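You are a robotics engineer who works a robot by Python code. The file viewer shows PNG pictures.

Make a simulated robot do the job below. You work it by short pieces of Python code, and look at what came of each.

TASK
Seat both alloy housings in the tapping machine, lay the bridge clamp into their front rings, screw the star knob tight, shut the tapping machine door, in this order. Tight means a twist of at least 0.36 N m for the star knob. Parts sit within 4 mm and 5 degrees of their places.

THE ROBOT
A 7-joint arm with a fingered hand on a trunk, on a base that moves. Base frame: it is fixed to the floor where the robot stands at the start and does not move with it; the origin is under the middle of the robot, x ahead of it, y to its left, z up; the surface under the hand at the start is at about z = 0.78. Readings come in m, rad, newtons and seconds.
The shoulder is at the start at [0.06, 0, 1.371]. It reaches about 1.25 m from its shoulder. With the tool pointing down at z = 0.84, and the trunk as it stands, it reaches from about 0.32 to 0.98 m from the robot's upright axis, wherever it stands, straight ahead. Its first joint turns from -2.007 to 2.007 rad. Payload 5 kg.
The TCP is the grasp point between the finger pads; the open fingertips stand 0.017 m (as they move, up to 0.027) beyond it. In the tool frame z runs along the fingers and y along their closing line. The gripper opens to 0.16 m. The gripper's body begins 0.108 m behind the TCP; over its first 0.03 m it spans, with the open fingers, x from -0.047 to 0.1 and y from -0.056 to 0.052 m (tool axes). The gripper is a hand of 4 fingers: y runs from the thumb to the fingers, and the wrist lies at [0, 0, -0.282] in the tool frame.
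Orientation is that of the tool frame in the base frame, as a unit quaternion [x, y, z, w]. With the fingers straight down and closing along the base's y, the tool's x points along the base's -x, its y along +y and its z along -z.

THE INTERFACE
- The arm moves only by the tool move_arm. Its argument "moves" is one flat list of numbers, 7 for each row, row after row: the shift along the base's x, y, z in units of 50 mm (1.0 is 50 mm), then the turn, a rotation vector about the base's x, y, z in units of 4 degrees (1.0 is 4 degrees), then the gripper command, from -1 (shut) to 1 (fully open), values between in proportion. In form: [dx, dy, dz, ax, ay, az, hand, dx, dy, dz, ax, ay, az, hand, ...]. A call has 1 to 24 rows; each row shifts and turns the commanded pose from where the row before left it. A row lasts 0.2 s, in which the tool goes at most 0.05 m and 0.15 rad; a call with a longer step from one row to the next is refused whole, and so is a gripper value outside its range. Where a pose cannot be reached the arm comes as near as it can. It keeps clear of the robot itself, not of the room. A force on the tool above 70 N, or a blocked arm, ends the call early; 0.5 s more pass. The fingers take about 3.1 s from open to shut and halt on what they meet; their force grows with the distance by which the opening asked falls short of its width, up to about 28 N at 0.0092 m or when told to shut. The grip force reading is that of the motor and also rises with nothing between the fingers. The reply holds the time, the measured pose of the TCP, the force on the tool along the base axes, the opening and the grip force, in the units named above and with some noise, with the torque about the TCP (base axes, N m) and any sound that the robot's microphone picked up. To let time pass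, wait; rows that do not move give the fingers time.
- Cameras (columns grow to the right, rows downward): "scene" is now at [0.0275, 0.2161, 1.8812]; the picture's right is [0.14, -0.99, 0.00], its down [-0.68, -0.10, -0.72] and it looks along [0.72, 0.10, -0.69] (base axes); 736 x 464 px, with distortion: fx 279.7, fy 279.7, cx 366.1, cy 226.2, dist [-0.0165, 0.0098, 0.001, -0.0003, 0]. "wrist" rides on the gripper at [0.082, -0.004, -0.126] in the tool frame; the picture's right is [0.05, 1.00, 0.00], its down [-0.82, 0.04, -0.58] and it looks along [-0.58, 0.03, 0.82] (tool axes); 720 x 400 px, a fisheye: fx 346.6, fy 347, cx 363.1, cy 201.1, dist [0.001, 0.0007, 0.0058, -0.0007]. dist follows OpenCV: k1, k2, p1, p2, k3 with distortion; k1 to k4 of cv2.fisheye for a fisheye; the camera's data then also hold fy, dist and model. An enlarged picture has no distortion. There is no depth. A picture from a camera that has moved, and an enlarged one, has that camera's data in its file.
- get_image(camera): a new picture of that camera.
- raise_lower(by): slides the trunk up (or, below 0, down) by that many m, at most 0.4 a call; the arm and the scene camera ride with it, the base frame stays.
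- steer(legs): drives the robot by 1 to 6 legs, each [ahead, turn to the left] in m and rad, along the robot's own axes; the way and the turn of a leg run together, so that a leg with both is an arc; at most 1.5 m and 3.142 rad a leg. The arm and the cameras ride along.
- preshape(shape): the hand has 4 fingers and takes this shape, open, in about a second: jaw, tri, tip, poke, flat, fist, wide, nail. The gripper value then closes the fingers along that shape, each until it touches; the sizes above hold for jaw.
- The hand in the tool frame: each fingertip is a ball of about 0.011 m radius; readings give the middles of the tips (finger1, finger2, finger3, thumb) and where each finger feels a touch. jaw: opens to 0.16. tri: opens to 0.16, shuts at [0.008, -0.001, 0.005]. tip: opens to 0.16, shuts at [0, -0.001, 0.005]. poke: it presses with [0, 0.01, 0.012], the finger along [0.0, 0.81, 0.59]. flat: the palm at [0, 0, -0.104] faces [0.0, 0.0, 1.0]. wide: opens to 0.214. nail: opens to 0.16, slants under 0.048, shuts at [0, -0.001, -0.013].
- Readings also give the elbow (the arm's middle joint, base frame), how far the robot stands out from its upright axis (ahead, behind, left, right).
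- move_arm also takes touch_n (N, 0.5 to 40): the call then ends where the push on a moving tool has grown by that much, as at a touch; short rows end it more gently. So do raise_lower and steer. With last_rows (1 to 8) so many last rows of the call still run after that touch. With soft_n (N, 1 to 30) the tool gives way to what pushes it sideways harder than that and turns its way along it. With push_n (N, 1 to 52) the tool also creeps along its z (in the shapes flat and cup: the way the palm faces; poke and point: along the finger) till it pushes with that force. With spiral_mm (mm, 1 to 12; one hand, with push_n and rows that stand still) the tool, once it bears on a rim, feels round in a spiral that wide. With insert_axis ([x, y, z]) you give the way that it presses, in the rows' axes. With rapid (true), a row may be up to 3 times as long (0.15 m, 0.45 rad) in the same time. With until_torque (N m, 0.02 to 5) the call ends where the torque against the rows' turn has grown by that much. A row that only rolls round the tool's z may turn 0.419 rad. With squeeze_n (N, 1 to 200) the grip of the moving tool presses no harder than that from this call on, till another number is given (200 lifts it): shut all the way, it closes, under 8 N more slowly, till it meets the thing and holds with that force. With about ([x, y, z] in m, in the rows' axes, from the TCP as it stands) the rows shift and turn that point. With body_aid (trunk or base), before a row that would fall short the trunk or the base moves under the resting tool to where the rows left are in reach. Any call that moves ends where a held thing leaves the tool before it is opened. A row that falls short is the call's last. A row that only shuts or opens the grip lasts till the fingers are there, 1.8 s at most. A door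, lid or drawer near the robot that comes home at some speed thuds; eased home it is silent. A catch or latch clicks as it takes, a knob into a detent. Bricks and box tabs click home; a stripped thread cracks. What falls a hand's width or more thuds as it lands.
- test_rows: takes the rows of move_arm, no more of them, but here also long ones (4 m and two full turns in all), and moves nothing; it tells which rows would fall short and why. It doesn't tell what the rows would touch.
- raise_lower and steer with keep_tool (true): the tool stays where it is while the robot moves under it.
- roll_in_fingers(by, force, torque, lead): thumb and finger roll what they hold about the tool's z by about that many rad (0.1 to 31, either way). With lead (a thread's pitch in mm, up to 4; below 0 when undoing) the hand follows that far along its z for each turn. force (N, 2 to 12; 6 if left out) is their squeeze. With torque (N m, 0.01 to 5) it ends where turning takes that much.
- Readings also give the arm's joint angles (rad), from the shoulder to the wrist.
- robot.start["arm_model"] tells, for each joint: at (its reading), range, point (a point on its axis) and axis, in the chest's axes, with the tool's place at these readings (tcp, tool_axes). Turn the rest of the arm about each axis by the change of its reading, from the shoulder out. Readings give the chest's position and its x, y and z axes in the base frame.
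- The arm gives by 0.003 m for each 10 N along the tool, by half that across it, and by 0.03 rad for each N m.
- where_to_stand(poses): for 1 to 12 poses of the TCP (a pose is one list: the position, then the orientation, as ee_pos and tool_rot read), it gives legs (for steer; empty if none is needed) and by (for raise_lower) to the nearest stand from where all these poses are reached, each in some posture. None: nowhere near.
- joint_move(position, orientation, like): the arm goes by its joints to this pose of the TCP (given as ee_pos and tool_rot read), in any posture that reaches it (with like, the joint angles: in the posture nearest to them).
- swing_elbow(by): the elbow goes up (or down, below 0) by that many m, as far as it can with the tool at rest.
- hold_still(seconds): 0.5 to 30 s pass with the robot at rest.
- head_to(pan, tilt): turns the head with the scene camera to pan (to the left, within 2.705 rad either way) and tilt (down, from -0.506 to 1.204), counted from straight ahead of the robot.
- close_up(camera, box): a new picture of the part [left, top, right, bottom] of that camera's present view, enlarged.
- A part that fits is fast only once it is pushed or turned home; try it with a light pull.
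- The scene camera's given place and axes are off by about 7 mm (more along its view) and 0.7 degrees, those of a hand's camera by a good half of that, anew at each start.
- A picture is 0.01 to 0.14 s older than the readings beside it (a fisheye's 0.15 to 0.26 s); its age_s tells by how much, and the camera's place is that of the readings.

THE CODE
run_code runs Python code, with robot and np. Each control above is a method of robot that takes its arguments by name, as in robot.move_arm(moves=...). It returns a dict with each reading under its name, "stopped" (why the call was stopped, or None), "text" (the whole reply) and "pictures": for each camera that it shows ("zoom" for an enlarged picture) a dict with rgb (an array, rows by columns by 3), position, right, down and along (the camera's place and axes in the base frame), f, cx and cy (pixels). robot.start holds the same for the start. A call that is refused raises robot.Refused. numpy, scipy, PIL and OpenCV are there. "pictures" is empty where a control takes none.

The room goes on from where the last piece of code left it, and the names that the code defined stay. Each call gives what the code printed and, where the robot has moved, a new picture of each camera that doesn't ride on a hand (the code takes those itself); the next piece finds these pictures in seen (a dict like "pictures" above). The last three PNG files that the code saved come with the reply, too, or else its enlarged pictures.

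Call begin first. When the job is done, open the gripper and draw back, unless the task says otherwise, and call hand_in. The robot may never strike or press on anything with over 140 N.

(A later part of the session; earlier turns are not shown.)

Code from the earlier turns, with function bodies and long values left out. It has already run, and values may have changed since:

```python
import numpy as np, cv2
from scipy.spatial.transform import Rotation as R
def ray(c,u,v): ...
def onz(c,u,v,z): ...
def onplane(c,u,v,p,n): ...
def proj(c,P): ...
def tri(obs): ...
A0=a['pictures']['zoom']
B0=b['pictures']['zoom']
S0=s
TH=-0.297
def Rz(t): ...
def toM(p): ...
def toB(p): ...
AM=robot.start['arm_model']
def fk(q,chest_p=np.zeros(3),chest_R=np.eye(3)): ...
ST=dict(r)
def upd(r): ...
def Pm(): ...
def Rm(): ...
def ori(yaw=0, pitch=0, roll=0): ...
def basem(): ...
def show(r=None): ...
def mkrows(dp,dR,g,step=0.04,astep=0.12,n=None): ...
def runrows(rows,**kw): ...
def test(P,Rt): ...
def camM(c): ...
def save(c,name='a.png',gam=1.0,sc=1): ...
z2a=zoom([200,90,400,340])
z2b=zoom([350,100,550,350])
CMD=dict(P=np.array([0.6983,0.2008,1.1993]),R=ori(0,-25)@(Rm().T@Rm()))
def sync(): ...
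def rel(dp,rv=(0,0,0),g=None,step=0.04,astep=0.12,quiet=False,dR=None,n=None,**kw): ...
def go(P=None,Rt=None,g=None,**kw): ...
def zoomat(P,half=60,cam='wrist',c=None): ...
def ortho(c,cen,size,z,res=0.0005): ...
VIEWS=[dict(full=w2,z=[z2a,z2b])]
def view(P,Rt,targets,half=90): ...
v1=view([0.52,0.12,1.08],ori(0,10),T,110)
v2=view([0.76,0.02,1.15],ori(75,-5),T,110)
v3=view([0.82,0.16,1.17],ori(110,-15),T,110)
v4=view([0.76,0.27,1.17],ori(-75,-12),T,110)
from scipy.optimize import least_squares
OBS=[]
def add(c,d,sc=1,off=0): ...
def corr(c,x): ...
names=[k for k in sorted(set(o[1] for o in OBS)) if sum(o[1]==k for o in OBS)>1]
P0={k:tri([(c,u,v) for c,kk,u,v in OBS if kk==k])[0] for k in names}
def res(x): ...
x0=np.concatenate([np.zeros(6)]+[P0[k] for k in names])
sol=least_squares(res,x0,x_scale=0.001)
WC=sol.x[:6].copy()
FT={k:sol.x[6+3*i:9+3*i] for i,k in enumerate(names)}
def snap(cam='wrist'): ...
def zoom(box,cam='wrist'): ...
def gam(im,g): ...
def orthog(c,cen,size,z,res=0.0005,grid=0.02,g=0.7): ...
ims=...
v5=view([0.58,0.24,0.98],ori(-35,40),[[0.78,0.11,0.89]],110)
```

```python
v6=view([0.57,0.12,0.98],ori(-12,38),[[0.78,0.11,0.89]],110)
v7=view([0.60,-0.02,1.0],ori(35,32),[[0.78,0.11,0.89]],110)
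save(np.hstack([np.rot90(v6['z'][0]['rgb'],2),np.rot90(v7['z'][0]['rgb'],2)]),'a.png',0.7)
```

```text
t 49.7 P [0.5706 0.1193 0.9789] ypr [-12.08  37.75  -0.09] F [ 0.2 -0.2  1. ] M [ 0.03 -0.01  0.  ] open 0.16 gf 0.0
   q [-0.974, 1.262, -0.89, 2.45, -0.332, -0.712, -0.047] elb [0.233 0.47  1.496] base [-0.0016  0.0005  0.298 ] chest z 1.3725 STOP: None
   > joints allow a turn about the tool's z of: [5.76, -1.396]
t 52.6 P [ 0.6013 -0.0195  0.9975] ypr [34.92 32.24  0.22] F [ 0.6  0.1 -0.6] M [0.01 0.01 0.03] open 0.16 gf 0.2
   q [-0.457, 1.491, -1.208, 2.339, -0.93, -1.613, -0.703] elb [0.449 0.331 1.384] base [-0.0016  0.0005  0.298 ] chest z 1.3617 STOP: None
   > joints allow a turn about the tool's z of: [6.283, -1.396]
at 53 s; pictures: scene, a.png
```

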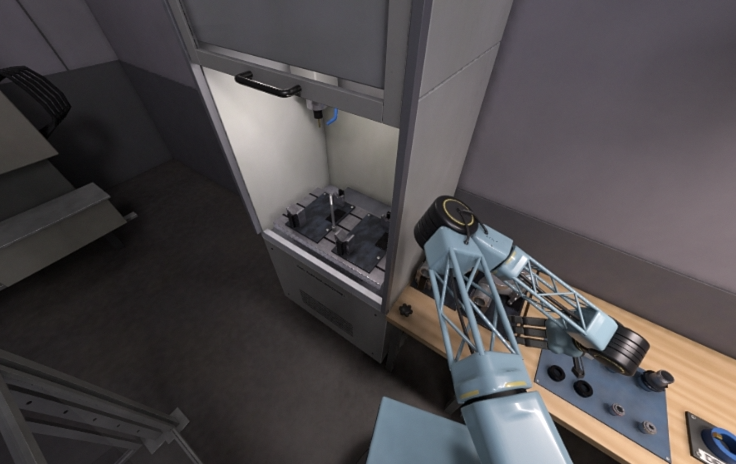

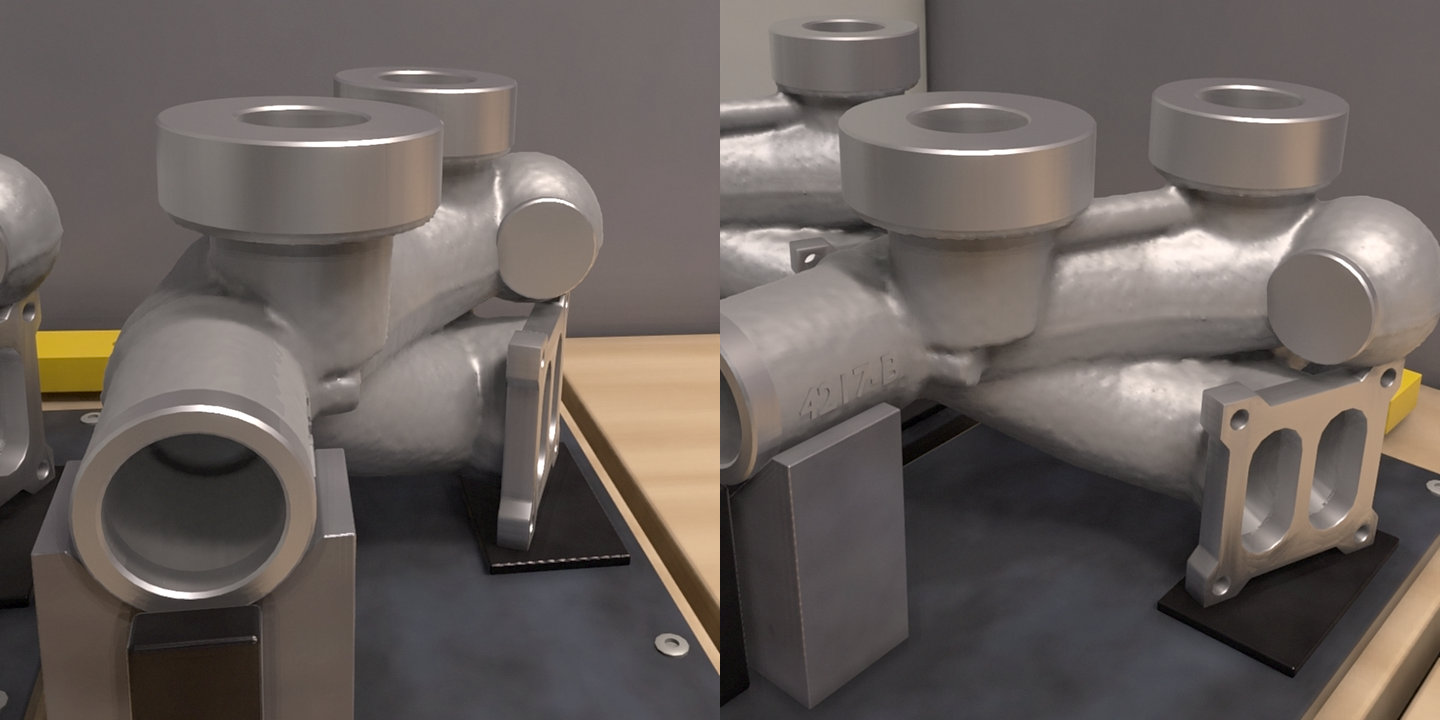

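```python
def chestM():
    return toM(ST['chest position']), Rz(-TH)@np.array(ST['chest axes']).T
def fkM(q,ch=None):
    if ch is None: ch=chestM()
    return fk(q,ch[0],ch[1])
BOX={ 'wallR':([0.48,0.47,0],[1.1,0.515,2.6]), 'wallL':([0.48,1.255,0],[1.1,1.30,2.6]),'door':([0.48,0.47,1.56],[0.56,1.3,2.6]),'handle':([0.42,0.76,1.58],[0.5,1.02,1.63]),
 'mbase':([0.48,0.47,0],[1.1,1.3,0.79]),'bench':([0.45,-3,0],[1.07,0.47,0.785]),'back':([1.06,-3,0],[1.3,3,3]),'fence':([-0.5,-0.6,0],[-0.37,1.3,2.5]),'top':([0.5,0.47,1.6],[1.1,1.3,2.1])}
def boxd(p,b):
    return np.linalg.norm(np.maximum(0,np.maximum(np.array(b[0])-p,p-np.array(b[1]))),axis=-1)
def clear(q,ch=None):
    tcp,Rt,pts,ax=fkM(q,ch);out=[]
    segs=[('upper',pts[1],pts[3],0.07),('elbow',pts[3],pts[3],0.1),('fore',pts[3],pts[5],0.06),('wrist',pts[5],pts[5],0.075),('hand',pts[5],tcp-0.1*Rt[:,2],0.055),('cam',tcp+Rt@[0.08,0,-0.13],tcp+Rt@[0.08,0,-0.13],0.03)]
    for n,a,b,rad in segs:
        P=a+np.linspace(0,1,12)[:,None]*(b-a)
        for k,bx in BOX.items(): out.append((round(boxd(P,bx).min()-rad,3),n,k))
    return sorted(out)[0]
def ik(P,Rt,q0,ch=None,w=0.02):
    lo=np.array(AM['range'])[:,0];hi=np.array(AM['range'])[:,1];q0=np.clip(np.array(q0,float),lo+1e-3,hi-1e-3)
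    def f(q,w,qq):
        t,Rr,_,_=fkM(q,ch);return np.concatenate([(t-P)*3,R.from_matrix(Rr@Rt.T).as_rotvec(),w*(q-qq)])
    s=least_squares(f,q0,bounds=(lo,hi),args=(w,q0));s=least_squares(f,s.x,bounds=(lo,hi),args=(0.001,s.x))
    return s.x,np.linalg.norm(s.fun[:6])
def jpath(q1,n=10):
    q0=np.array(ST['joint angles'])
    for t in np.linspace(0,1,n+1):
        q=q0+t*(np.array(q1)-q0);tcp,Rt,pts,ax=fkM(q);print(round(t,1),tcp.round(3),'elb',pts[3].round(2),'wr',pts[5].round(2),clear(q))
def jgo(P,Rt,like):
    r=upd(robot.joint_move(position=[float(x) for x in toB(P)],orientation=[float(x) for x in R.from_matrix(Rz(TH)@Rt).as_quat()],like=[float(x) for x in like]))
    CMD['P']=np.array(P,float);CMD['R']=Rt.copy()
    if r.get('stopped'): sync()
    show(r);return r
print(fkM(ST['joint angles'])[0],Pm(),clear(ST['joint angles']))
q1,e=ik(np.array([0.58,-0.02,1.2]),ori(10,0),[0.3,0.4,0,2.0,0,0.7,-1.3]);print(q1,e)
jpath(q1)
```

```text
[ 0.6003 -0.0215  0.9972] [ 0.6012 -0.0192  0.9975] (np.float64(0.045), 'elbow', 'wallR')
[ 0.4438  0.339   0.0886  2.1412 -0.0479  0.6631 -1.7711] 2.6878382663527047e-09
0.0 [ 0.6   -0.022  0.997] elb [0.45 0.33 1.39] wr [ 0.48 -0.11  1.24] (np.float64(0.045), 'elbow', 'wallR')
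0.1 [ 0.623 -0.059  0.979] elb [0.47 0.29 1.44] wr [ 0.48 -0.11  1.21] (np.float64(0.079), 'elbow', 'wallR')
0.2 [ 0.639 -0.09   0.967] elb [0.48 0.25 1.49] wr [ 0.48 -0.11  1.2 ] (np.float64(0.121), 'elbow', 'wallR')
0.3 [ 0.649 -0.113  0.962] elb [0.49 0.21 1.54] wr [ 0.49 -0.1   1.2 ] (np.float64(0.164), 'elbow', 'wallR')
0.4 [ 0.654 -0.127  0.965] elb [0.48 0.16 1.59] wr [ 0.51 -0.09  1.2 ] (np.float64(0.208), 'elbow', 'door')
0.5 [ 0.653 -0.132  0.978] elb [0.46 0.12 1.64] wr [ 0.53 -0.08  1.22] (np.float64(0.225), 'hand', 'bench')
0.6 [ 0.648 -0.126  1.   ] elb [0.44 0.08 1.68] wr [ 0.54 -0.06  1.26] (np.float64(0.251), 'hand', 'bench')
0.7 [ 0.639 -0.11   1.034] elb [0.4  0.05 1.72] wr [ 0.56 -0.05  1.3 ] (np.float64(0.288), 'hand', 'bench')
0.8 [ 0.626 -0.086  1.079] elb [0.36 0.02 1.76] wr [ 0.58 -0.04  1.35] (np.float64(0.336), 'hand', 'bench')
0.9 [ 0.607 -0.055  1.135] elb [0.31 0.   1.79] wr [ 0.58 -0.03  1.41] (np.float64(0.357), 'upper', 'fence')
1.0 [ 0.58 -0.02  1.2 ] elb [ 0.26 -0.01  1.82] wr [ 0.58 -0.02  1.48] (np.float64(0.357), 'upper', 'fence')
at 53 s; pictures: none, as the robot has not moved
```

```python
def trunk(by,keep=False):
    r=upd(robot.raise_lower(by=float(by),keep_tool=True) if keep else robot.raise_lower(by=float(by)))
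    if not keep: CMD['P']=CMD['P']+[0,0,by]
    if r.get('stopped') or np.linalg.norm(CMD['P']-Pm())>0.012: sync()
    show(r);return r
trunk(0.12)
jgo([0.58,-0.02,1.32],ori(10,0),q1)
```

```text
t 55.5 P [ 0.5994 -0.0196  1.1169] ypr [34.96 32.22  0.09] F [ 0.1 -0.3 -0.1] M [-0.01  0.01  0.02] open 0.16 gf 0.0
   q [-0.459, 1.492, -1.21, 2.34, -0.93, -1.613, -0.702] elb [0.448 0.329 1.505] base [-0.0016  0.0005  0.298 ] chest z 1.4818 STOP: None
t 62.4 P [ 0.5803 -0.0198  1.3194] ypr [10.02 -0.11 -0.12] F [-0.5 -0.1  0. ] M [ 0.03 -0.03  0.  ] open 0.16 gf 0.1
   q [0.44, 0.339, 0.084, 2.14, -0.051, 0.665, -1.768] elb [ 0.262 -0.011  1.937] base [-0.0016  0.0005  0.298 ] chest z 1.4823 STOP: None
at 62 s; pictures: scene
```

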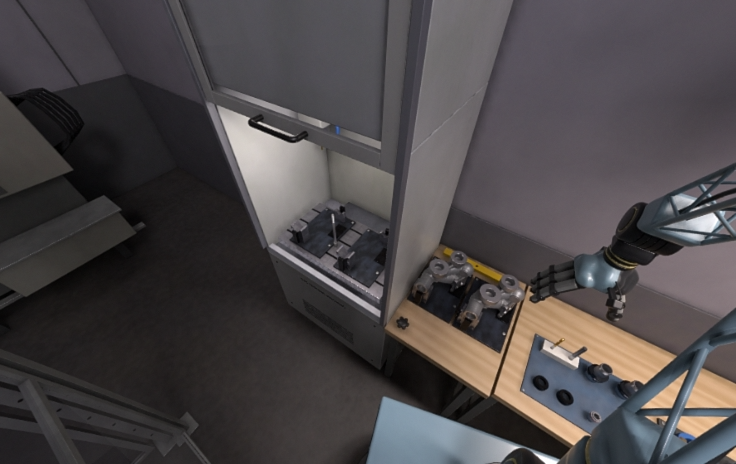

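```python
def sph(im,c,p,r,col,sc=1):
    p=np.array(p,float);d=p-c['position'];L=np.linalg.norm(d);d/=L
    a=np.cross(d,[0.1,0.2,1]);a/=np.linalg.norm(a);b=np.cross(d,a);t=np.linspace(0,2*np.pi,40)
    P=p+r*L/np.sqrt(L*L-r*r)*(np.outer(np.cos(t),a)+np.outer(np.sin(t),b))
    cv2.polylines(im,[((proj(c,P)+0.5)*sc*16-8).astype(np.int32)],True,col,1,cv2.LINE_AA,4)
def circ(im,c,p,r,col,n=(0,0,1),sc=1):
    n=np.array(n,float);a=np.cross(n,[0.3,0.5,0.1]);a/=np.linalg.norm(a);b=np.cross(n,a);t=np.linspace(0,2*np.pi,60)
    P=np.array(p)+r*(np.outer(np.cos(t),a)+np.outer(np.sin(t),b))
    cv2.polylines(im,[((proj(c,P)+0.5)*sc*16-8).astype(np.int32)],True,col,1,cv2.LINE_AA,4)
def poly(im,c,P,col,closed=True,sc=1):
    cv2.polylines(im,[((proj(c,np.array(P))+0.5)*sc*16-8).astype(np.int32)],closed,col,1,cv2.LINE_AA,4)
def r6(u,v): return (v6['z'][0],719-u,719-v)
def r7(u,v): return (v7['z'][0],719-(u-720),719-v)
def r5(u,v): return (v5['z'][0],719-u/1.5,719-v/1.5)
print('cap',tri([r6(545,250),r7(1319,310)]))
print('ball',tri([r6(545,210),r7(1362,272),(VIEWS[2]['z'][0],168,272),(VIEWS[0]['z'][0],(290+120)/2,1010/2)]))
print('pipeend',tri([r6(194,514),r5(655,745),(VIEWS[1]['z'][0],532,162)]))
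print('flangehole',tri([r6(543,358),r7(1239,419)]),tri([r6(531,527),r7(1221,585)]))
print('vtop',tri([r6(354,534),r7(788,466),r5(806,742)]),tri([r6(345,450),r7(899,408)]))
print('stoptop',tri([r6(258,640),r5(771,894)]),tri([r6(130,650),r5(643,940)]))
def model(c):
    im=gam(c['rgb'],0.7).copy()
    for z in (0.979,0.952):
        circ(im,c,[0.7502,0.1371,z],0.0418,(255,0,0));circ(im,c,[0.8508,0.0848,z],0.0365,(255,0,0))
    for p in UP: sph(im,c,p[:3],p[3],(0,255,0))
    for p in LO: sph(im,c,p[:3],p[3],(0,128,255))
    return im
UP=[(0.68,0.165,0.895,0.028),(0.73,0.165,0.895,0.03),(0.77,0.155,0.90,0.031),(0.80,0.127,0.907,0.031),(0.83,0.098,0.913,0.031),(0.857,0.045,0.915,0.031)]
LO=[(0.77,0.15,0.872,0.026),(0.79,0.11,0.855,0.026),(0.81,0.07,0.843,0.026)]
def sheet():
    cs=[VIEWS[0]['z'][0],VIEWS[2]['z'][0],VIEWS[4]['z'][0],VIEWS[3]['z'][0]]
    ims=[model(c) for c in cs];save(np.vstack([np.hstack(ims[:2]),np.hstack(ims[2:])]),'a.png')
    ims=[np.rot90(model(c),2) for c in [v5['z'][0],v6['z'][0],v7['z'][0],VIEWS[1]['z'][0]]];save(np.vstack([np.hstack(ims[:2]),np.hstack(ims[2:])]),'b.png')
sheet()
```

```text
cap (array([0.8261, 0.0357, 0.9115]), array([0.0007, 0.0007]))
ball (array([0.8591, 0.0322, 0.9187]), array([0.0046, 0.0019, 0.0006, 0.0034]))
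pipeend (array([0.6574, 0.1649, 0.8972]), array([0.0004, 0.0012, 0.0012]))
flangehole (array([0.7881, 0.0442, 0.8795]), array([0.0007, 0.0007])) (array([0.7887, 0.0446, 0.8053]), array([0.0015, 0.0015]))
vtop (array([0.6579, 0.1272, 0.8885]), array([0.0006, 0.0013, 0.0012])) (array([0.7028, 0.1263, 0.8897]), array([0.0012, 0.0012]))
stoptop (array([0.6391, 0.1504, 0.8728]), array([0.0005, 0.0005])) (array([0.638 , 0.1791, 0.8738]), array([0.0004, 0.0004]))
at 62 s; pictures: a.png, b.png
```

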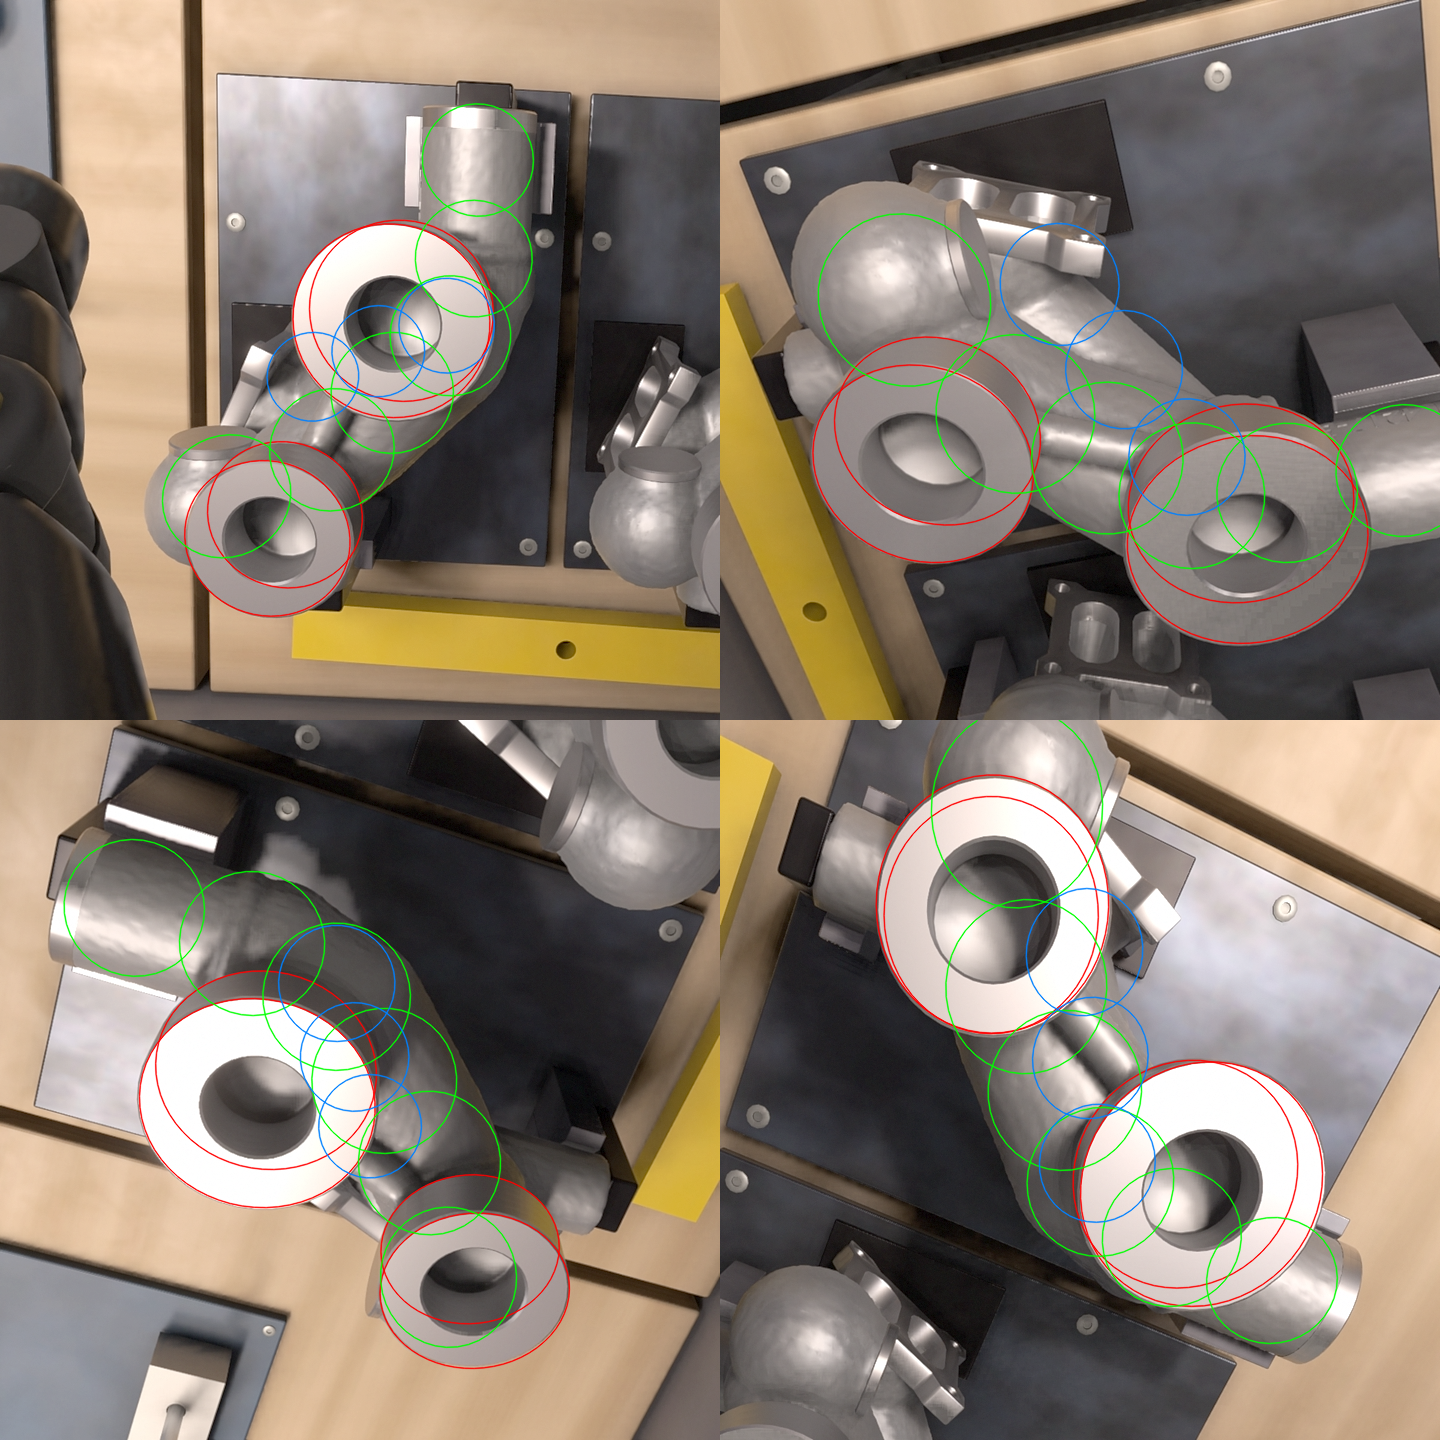

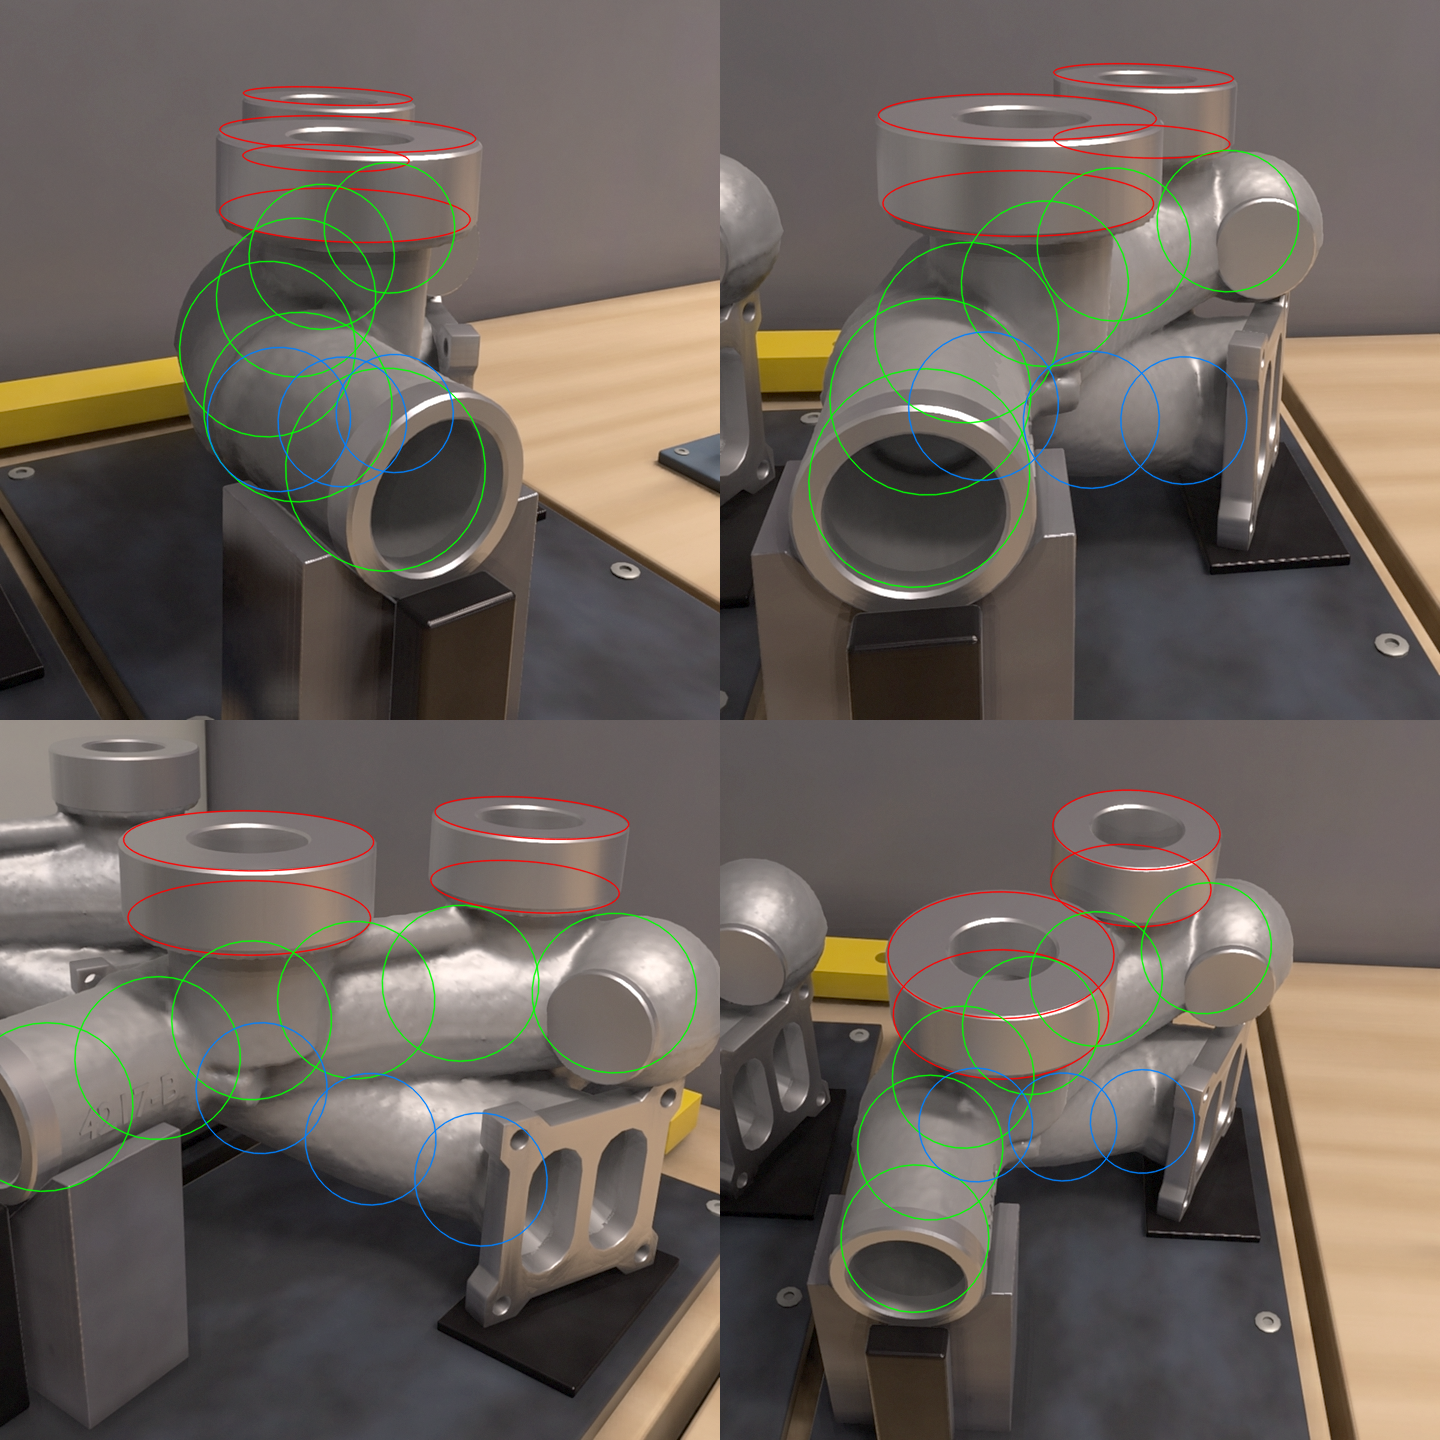

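```python
trunk(-0.22)
go([0.50,0.13,1.12],ori(17,0))
go([0.40,0.122,1.12],ori(17,0))
print(ST['stands out'],clear(ST['joint angles']))
upd(robot.head_to(pan=0.5,tilt=0.6))
```

```text
t 65.6 P [ 0.5807 -0.0197  1.0998] ypr [10.02 -0.11 -0.12] F [ 0.1  0.1 -0.6] M [-0.02  0.    0.  ] open 0.16 gf 0.0
   q [0.456, 0.342, 0.101, 2.14, -0.061, 0.663, -1.758] elb [ 0.263 -0.01   1.718] base [-0.0016  0.0005  0.298 ] chest z 1.264 STOP: None
t 67.1 P [0.4997 0.1313 1.1199] ypr [16.9   0.11 -0.34] F [-0.4  0.6 -0.2] M [ 0.05 -0.    0.01] open 0.16 gf 0.1
   q [0.234, 0.204, 0.213, 2.293, -0.082, 0.646, -1.531] elb [0.198 0.035 1.746] base [-0.0016  0.0005  0.298 ] chest z 1.2639 STOP: None
   > joints allow a turn about the tool's z of: [5.76, -1.571]
t 68.1 P [0.3991 0.122  1.122 ] ypr [16.9   0.34 -0.11] F [ 0.2 -0.4  0.1] M [-0.03  0.06 -0.01] open 0.16 gf 0.1
   q [0.23, 0.037, 0.237, 2.51, -0.023, 0.59, -1.545] elb [0.116 0.028 1.761] base [-0.0016  0.0005  0.298 ] chest z 1.2639 STOP: None
   > joints allow a turn about the tool's z of: [4.538, -1.396]
[0.471, 0.31, 0.35, 0.35] (np.float64(0.282), 'wrist', 'wallR')
at 69 s; pictures: scene
```

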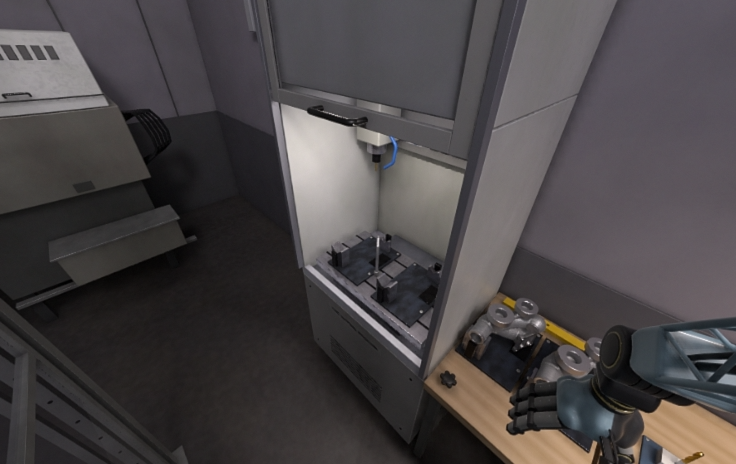

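```python
def steer(legs,**kw):
    r=upd(robot.steer(legs=[[float(a),float(b)] for a,b in legs],**kw));sync();show(r);return r
steer([[0.06,0]])
steer([[0,np.pi/2-basem()[2]]])
upd(robot.head_to(pan=0.0,tilt=1.0))
```

```text
t 70.2 P [0.4554 0.1394 1.1216] ypr [16.9   0.11 -0.23] F [ 0.4 -0.2  1.3] M [ 0.01 -0.07  0.  ] open 0.16 gf 0.1
   q [0.23, 0.038, 0.237, 2.506, -0.021, 0.595, -1.545] elb [0.175 0.052 1.759] base [0.0561 0.0158 0.295 ] chest z 1.2634 STOP: None
t 73.8 P [0.056  0.435  1.1235] ypr [90.02  0.02 -0.16] F [ 0.7  0.4 -0.8] M [-0.02  0.   -0.01] open 0.16 gf 0.1
   q [0.23, 0.038, 0.237, 2.506, -0.023, 0.595, -1.545] elb [0.059 0.139 1.762] base [0.0589 0.0198 1.575 ] chest z 1.2629 STOP: None
at 75 s; pictures: scene
```

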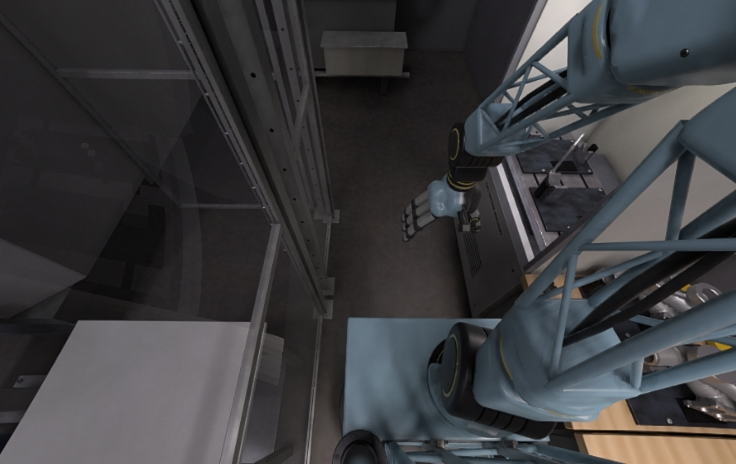

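```python
sc=snap('scene')
for p in [(331,283),(334,310),(339,218),(322,318),(468,312),(458,232)]: print(p,onz(sc,*p,0.0))
steer([[0.40,0]])
steer([[0,np.pi/2-basem()[2]]]) if abs(np.pi/2-basem()[2])>0.015 else None
steer([[0.86-basem()[1],0]])
upd(robot.head_to(pan=-1.3,tilt=0.6))
```

```text
(331, 283) [-0.3775  0.7147 -0.    ]
(334, 310) [-0.3466  0.5369  0.    ]
(339, 218) [-0.3523  1.2345  0.    ]
(322, 318) [-0.4175  0.4876  0.    ]
(468, 312) [0.4907 0.5243 0.    ]
(458, 232) [0.5316 1.1104 0.    ]
t 77.5 P [0.0569 0.8348 1.1211] ypr [89.77 -0.04 -0.25] F [-0.4 -0.  -1.2] M [-0.04 -0.    0.02] open 0.16 gf 0.1
   q [0.23, 0.038, 0.237, 2.505, -0.021, 0.599, -1.545] elb [0.062 0.537 1.76 ] base [0.0567 0.416  1.568 ] chest z 1.2632 STOP: None
t 80.4 P [0.0607 1.2776 1.1216] ypr [89.61  0.12 -0.23] F [ 0.7  0.3 -0.3] M [-0.01  0.02 -0.02] open 0.16 gf 0.2
   q [0.23, 0.038, 0.237, 2.506, -0.021, 0.597, -1.546] elb [0.063 0.983 1.763] base [0.0574 0.8566 1.563 ] chest z 1.2635 STOP: None
at 82 s; pictures: scene
```

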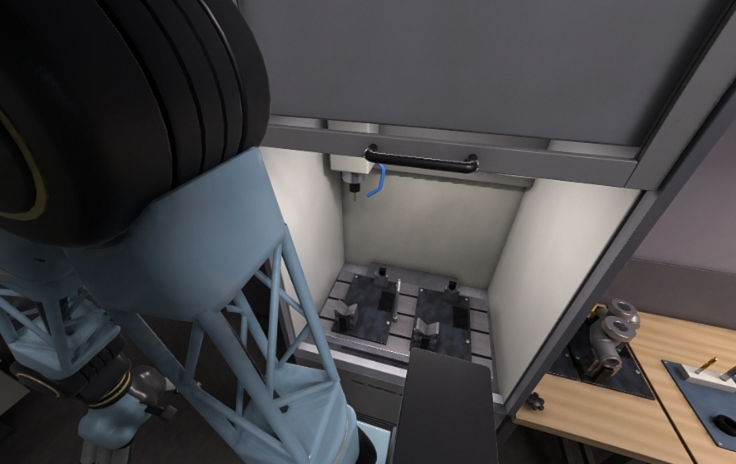

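```python
s2=snap('scene');s2a=zoom([310,110,500,220],'scene');s2b=zoom([310,250,510,370],'scene')
save(s2a,'a.png',0.8,1.5);save(s2b,'b.png',0.7,1.5)
def cm(c):
    d=dict(c)
    for k in ('position','right','down','along'): d[k]=toM(c[k])
    return d
S0m=cm(S0);B0m=cm(B0);A0m=cm(A0)
print('tap tip',tri([(S0m,275,145),(s2,355,201)]))
print('handle L',tri([(S0m,181,105),(s2,370,156)]),'R',tri([(S0m,235,117),(s2,471,168)]))
print('stud top',tri([(S0m,293,212),(s2,399,280)]))
print('door bot R',tri([(S0m,351,144),(s2,641,191)]))
```

```text
tap tip (array([0.8794, 1.1238, 1.2445]), array([0.005, 0.005]))
handle L (array([0.4134, 0.9451, 1.6141]), array([0.0043, 0.0043])) R (array([0.4193, 0.772 , 1.6096]), array([0.0055, 0.0055]))
stud top (array([0.6608, 0.8984, 1.079 ]), array([0.0055, 0.0055]))
door bot R (array([0.4702, 0.4917, 1.5788]), array([0.0047, 0.0047]))
at 82 s; pictures: a.png, b.png
```

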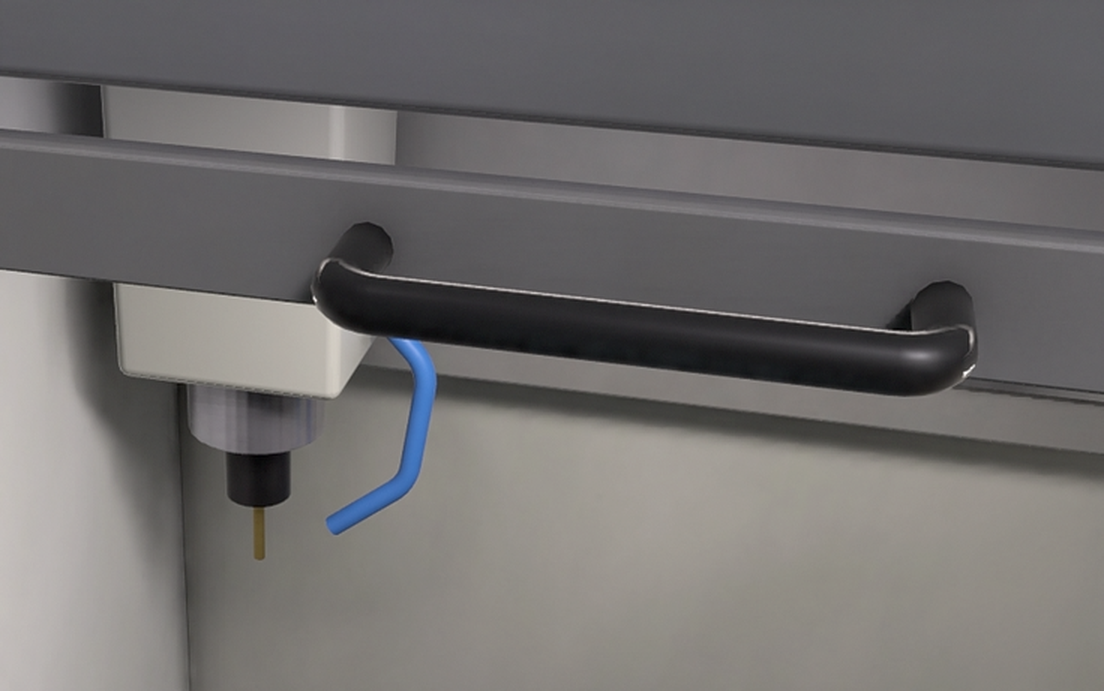

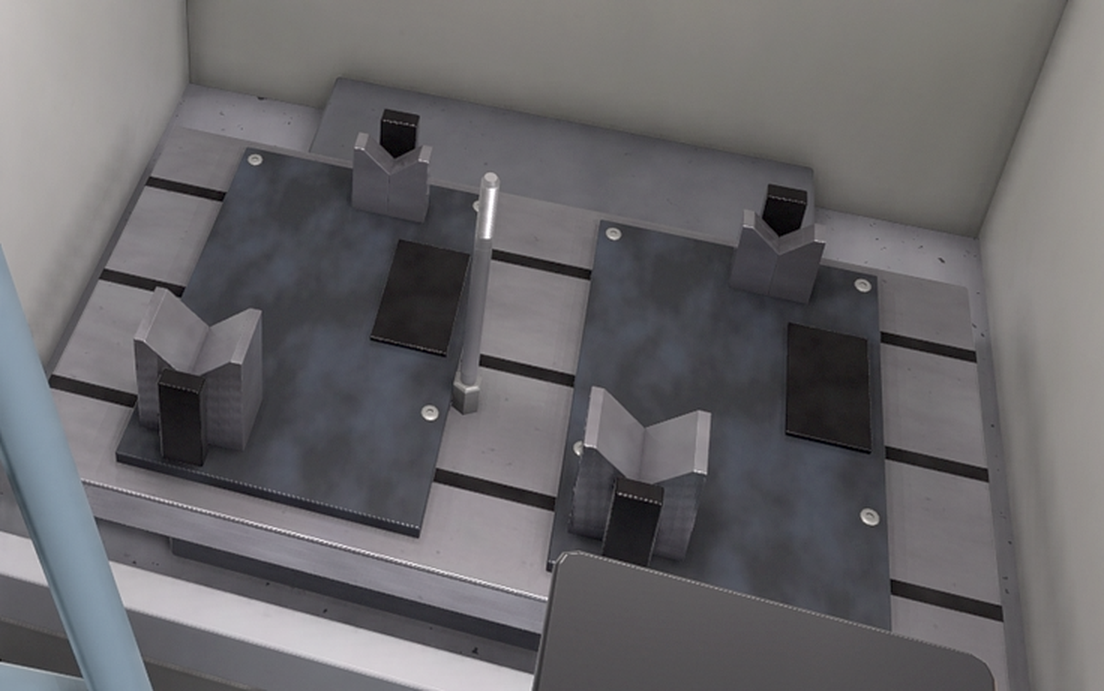

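```python
BOX.update({'wallR':([0.46,0.46,0],[1.1,0.505,2.6]),'wallL':([0.46,1.235,0],[1.1,1.30,2.6]),'door':([0.465,0.47,1.57],[0.53,1.3,2.6]),'handle':([0.40,0.755,1.595],[0.5,0.965,1.63]),
 'spindle':([0.81,1.05,1.33],[1.0,1.2,1.7]),'tap':([0.85,1.04,1.235],[0.91,1.15,1.35]),'mbase':([0.47,0.47,0],[1.1,1.3,0.84]),'mback':([0.98,0.47,0],[1.1,1.3,2]),'stud':([0.65,0.888,0.8],[0.672,0.91,1.085])})
trunk(-0.16)
def chest_at(u,v,h,z): return np.array([u,v,z]),Rz(h)
b=basem()
for h in np.radians([90,60,45,30,15,0]): print(h,clear(ST['joint angles'],chest_at(b[0],b[1],h,ST['chest position'][2])))
```

```text
t 84.7 P [0.061  1.2784 0.9623] ypr [89.61  0.12 -0.23] F [-0.  -0.3  0.6] M [-0.02 -0.02 -0.02] open 0.16 gf 0.0
   q [0.22, 0.038, 0.229, 2.506, -0.021, 0.593, -1.545] elb [0.064 0.983 1.602] base [0.0574 0.8563 1.563 ] chest z 1.1042 STOP: None
1.5707963267948966 (np.float64(0.239), 'elbow', 'handle')
1.0471975511965976 (np.float64(0.121), 'wrist', 'wallL')
0.7853981633974483 (np.float64(0.062), 'wrist', 'wallL')
0.5235987755982988 (np.float64(0.099), 'wrist', 'wallL')
0.2617993877991494 (np.float64(0.112), 'fore', 'handle')
0.0 (np.float64(0.107), 'fore', 'handle')
at 85 s; pictures: scene
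```

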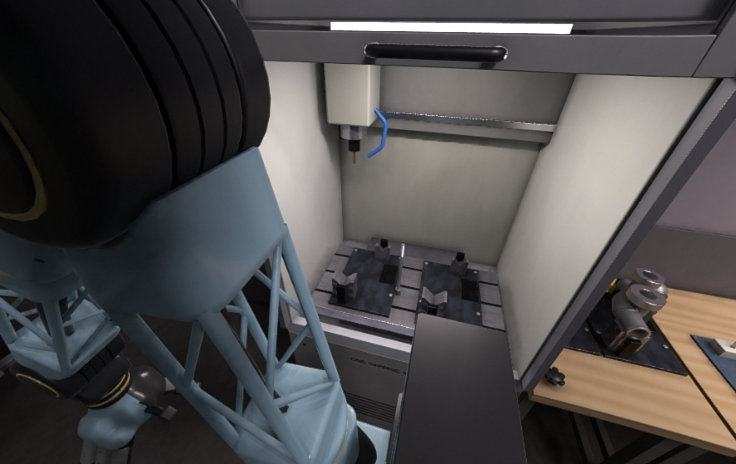

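```python
s3=snap('scene');s3a=zoom([330,30,530,90],'scene')
steer([[-0.06,0]])
steer([[0,-basem()[2]]])
upd(robot.head_to(pan=-0.1,tilt=0.7))
```

```text
t 85.9 P [0.0605 1.2141 0.9626] ypr [89.61  0.28 -0.2 ] F [-0.5 -0.4 -0.3] M [ 0.   -0.01  0.02] open 0.16 gf 0.1
   q [0.22, 0.04, 0.229, 2.508, -0.021, 0.593, -1.545] elb [0.064 0.92  1.6  ] base [0.0598 0.7998 1.566 ] chest z 1.1044 STOP: None
t 90.2 P [0.4759 0.8011 0.9617] ypr [ 0.11  0.15 -0.21] F [ 0.9 -0.   0.8] M [ 0.01 -0.01  0.02] open 0.16 gf 0.0
   q [0.22, 0.042, 0.229, 2.506, -0.021, 0.593, -1.545] elb [0.182 0.795 1.6  ] base [0.0591 0.7983 0.005 ] chest z 1.1044 STOP: None
at 92 s; pictures: scene, 100_zoom.png
```

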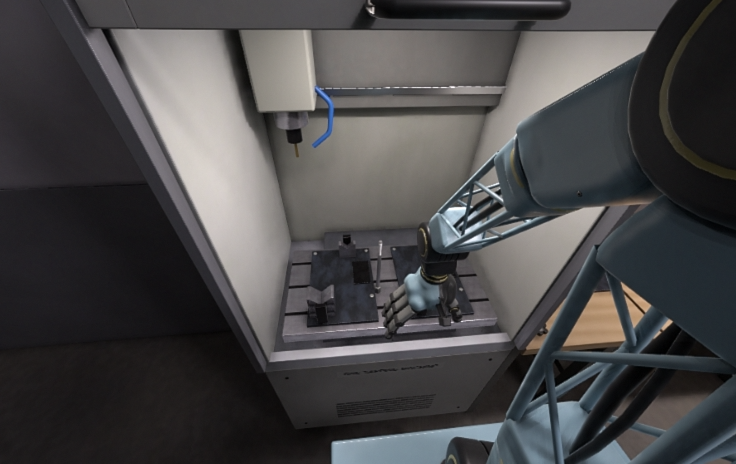

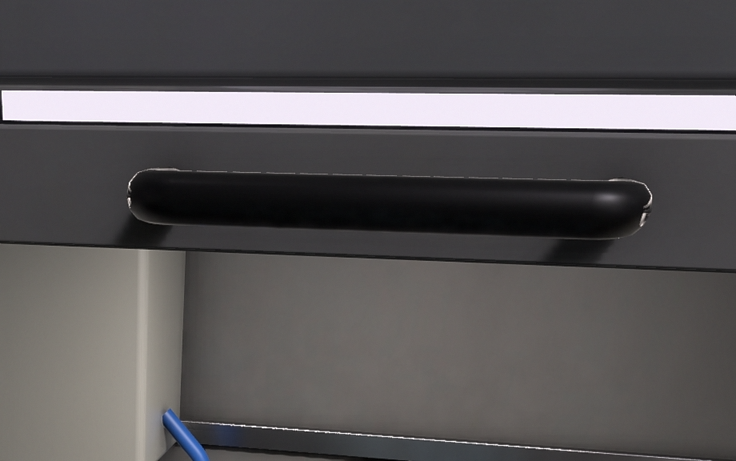

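```python
def sim(way,q=None,ch=None,P=None,Rr=None):
    q=np.array(ST['joint angles']) if q is None else q
    P=CMD['P'] if P is None else P;Rr=CMD['R'] if Rr is None else Rr
    for P1,R1 in way:
        P1=np.array(P1,float);rv=R.from_matrix(R1@Rr.T).as_rotvec();n=max(1,int(max(np.linalg.norm(P1-P)/0.04,np.linalg.norm(rv)/0.15)))
        worst=(9,);m6=9;me=0
        for t in np.linspace(0,1,n+1)[1:]:
            q,e=ik(P+t*(P1-P),R.from_rotvec(rv*t).as_matrix()@Rr,q,ch);worst=min(worst,clear(q,ch));m6=min(m6,abs(q[5]));me=max(me,e)
        print(P1,'q',q.round(2),'elb',fkM(q,ch)[2][3].round(2),'clr',float(worst[0]),worst[1:],'min|q6|',round(m6,2),'err',round(me,4));P=P1;Rr=R1
    return q
go([0.52,0.80,1.0],ori(0,-10))
trunk(-0.10,keep=True)
sim([([0.56,0.76,1.1],ori(0,-18)),([0.56,1.0,1.1],ori(0,-18)),([0.66,1.02,1.13],ori(-55,-12)),([0.56,0.9,1.13],ori(0,-15)),([0.68,0.72,1.13],ori(55,-12))]);
```

```text
t 92.9 P [0.5216 0.7986 1.0002] ypr [  0.31 -10.01   0.27] F [ 0.5 -0.2  0.3] M [ 0.   -0.01 -0.01] open 0.16 gf 0.0
   q [0.215, 0.143, 0.225, 2.272, -0.035, 0.904, -1.538] elb [0.227 0.784 1.594] base [0.059  0.7983 0.005 ] chest z 1.1043 STOP: None
   > joints allow a turn about the tool's z of: [4.538, -1.571]
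t 95.0 P [0.5233 0.8004 1.002 ] ypr [  0.31 -10.01   0.27] F [ 0.3  0.7 -0.2] M [-0.03 -0.01 -0.01] open 0.16 gf 0.2
   q [0.281, 0.007, 0.279, 2.164, 0.002, 1.147, -1.573] elb [0.164 0.793 1.501] base [0.0591 0.7983 0.005 ] chest z 1.004 STOP: None
[0.56 0.76 1.1 ] q [ 0.31  0.09  0.25  1.86 -0.04  1.51 -1.62] elb [0.2  0.78 1.5 ] clr 0.084 ('fore', 'door') min|q6| 1.33 err 0.0
[0.56 1.   1.1 ] q [ 0.04  0.17  0.45  1.78  0.05  1.5  -1.16] elb [0.24 0.81 1.49] clr 0.07 ('hand', 'stud') min|q6| 1.5 err 0.0
[0.66 1.02 1.13] q [-0.01  0.22  0.33  1.63  0.14  1.37 -0.3 ] elb [0.27 0.82 1.48] clr 0.062 ('fore', 'door') min|q6| 1.37 err 0.0
[0.56 0.9  1.13] q [ 0.13  0.06  0.34  1.82  0.03  1.52 -1.37] elb [0.19 0.8  1.5 ] clr 0.061 ('fore', 'door') min|q6| 1.4 err 0.0
[0.68 0.72 1.13] q [ 0.31  0.2   0.3   1.64 -0.24  1.43 -2.49] elb [0.26 0.77 1.48] clr 0.06 ('fore', 'door') min|q6| 1.43 err 0.0
at 95 s; pictures: scene
```

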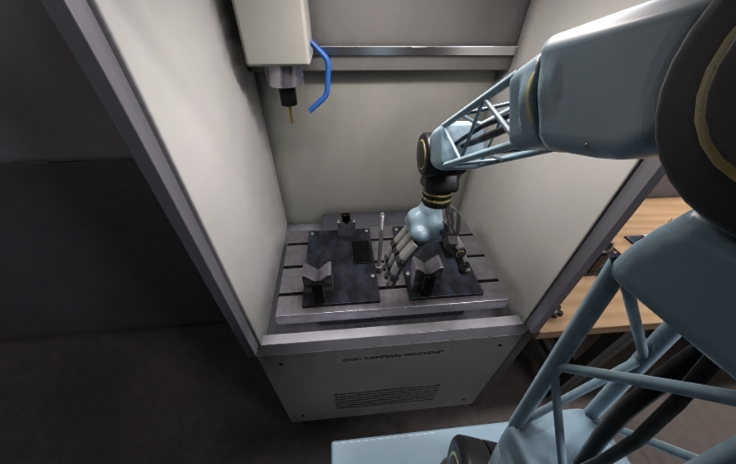

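```python
def clear(q,ch=None):
    tcp,Rt,pts,ax=fkM(q,ch);out=[]
    ue=pts[1]+ax[2]*np.dot(pts[3]-pts[1],ax[2]); fe=pts[5]+ax[4]*np.dot(pts[3]-pts[5],ax[4])
    segs=[('upper',pts[1],ue,0.07),('elbow',pts[3],pts[3],0.1),('fore',fe,pts[5],0.055),('wrist',pts[5],pts[5],0.07),('hand',pts[5],tcp-0.1*Rt[:,2],0.055),('cam',tcp+Rt@[0.08,0,-0.13],tcp+Rt@[0.08,0,-0.13],0.03)]
    for n,a,b,rad in segs:
        P=a+np.linspace(0,1,16)[:,None]*(b-a)
        for k,bx in BOX.items(): out.append((round(float(boxd(P,bx).min()-rad),3),n,k))
    return sorted(out)[0]
trunk(-0.05,keep=True)
TM=[[0.70,0.735,0.86],[0.70,1.0,0.86]]
m1=view([0.56,0.76,1.09],ori(0,-18),TM[:1],150);print(clear(ST['joint angles']))
m2=view([0.56,1.0,1.09],ori(0,-18),TM[1:],150);print(clear(ST['joint angles']))
save(np.hstack([m1['z'][0]['rgb'],m2['z'][0]['rgb']]),'a.png',0.8)
save(np.hstack([m1['full']['rgb'],m2['full']['rgb']]),'b.png',0.8)
```

```text
t 96.5 P [0.5207 0.7994 1.0006] ypr [ 0.31 -9.9   0.29] F [ 0.2 -0.1  0.3] M [0.01 0.03 0.01] open 0.16 gf 0.1
   q [0.22, -0.038, 0.209, 2.1, 0.01, 1.255, -1.587] elb [0.141 0.801 1.457] base [0.0591 0.7983 0.005 ] chest z 0.9566 STOP: None
t 97.5 P [0.5613 0.7591 1.09  ] ypr [  0.19 -18.08   0.35] F [-0.1 -0.1 -0.1] M [ 0.03 -0.05  0.  ] open 0.16 gf 0.1
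   q [0.244, 0.072, 0.175, 1.796, -0.026, 1.588, -1.632] elb [0.195 0.79  1.453] base [0.0591 0.7983 0.005 ] chest z 0.9566 STOP: None
   > joints allow a turn about the tool's z of: [4.538, -1.396]
(0.094, 'fore', 'door')
t 100.3 P [0.561  0.9984 1.0929] ypr [  0.05 -18.06   0.22] F [-0.1  0.4  0. ] M [0.01 0.04 0.01] open 0.16 gf 0.0
   q [-0.024, 0.147, 0.37, 1.709, 0.073, 1.585, -1.178] elb [0.231 0.816 1.445] base [0.0591 0.7983 0.005 ] chest z 0.9566 STOP: None
   > joints allow a turn about the tool's z of: [4.189, -1.92]
(0.091, 'fore', 'door')
at 101 s; pictures: scene, a.png, b.png
```

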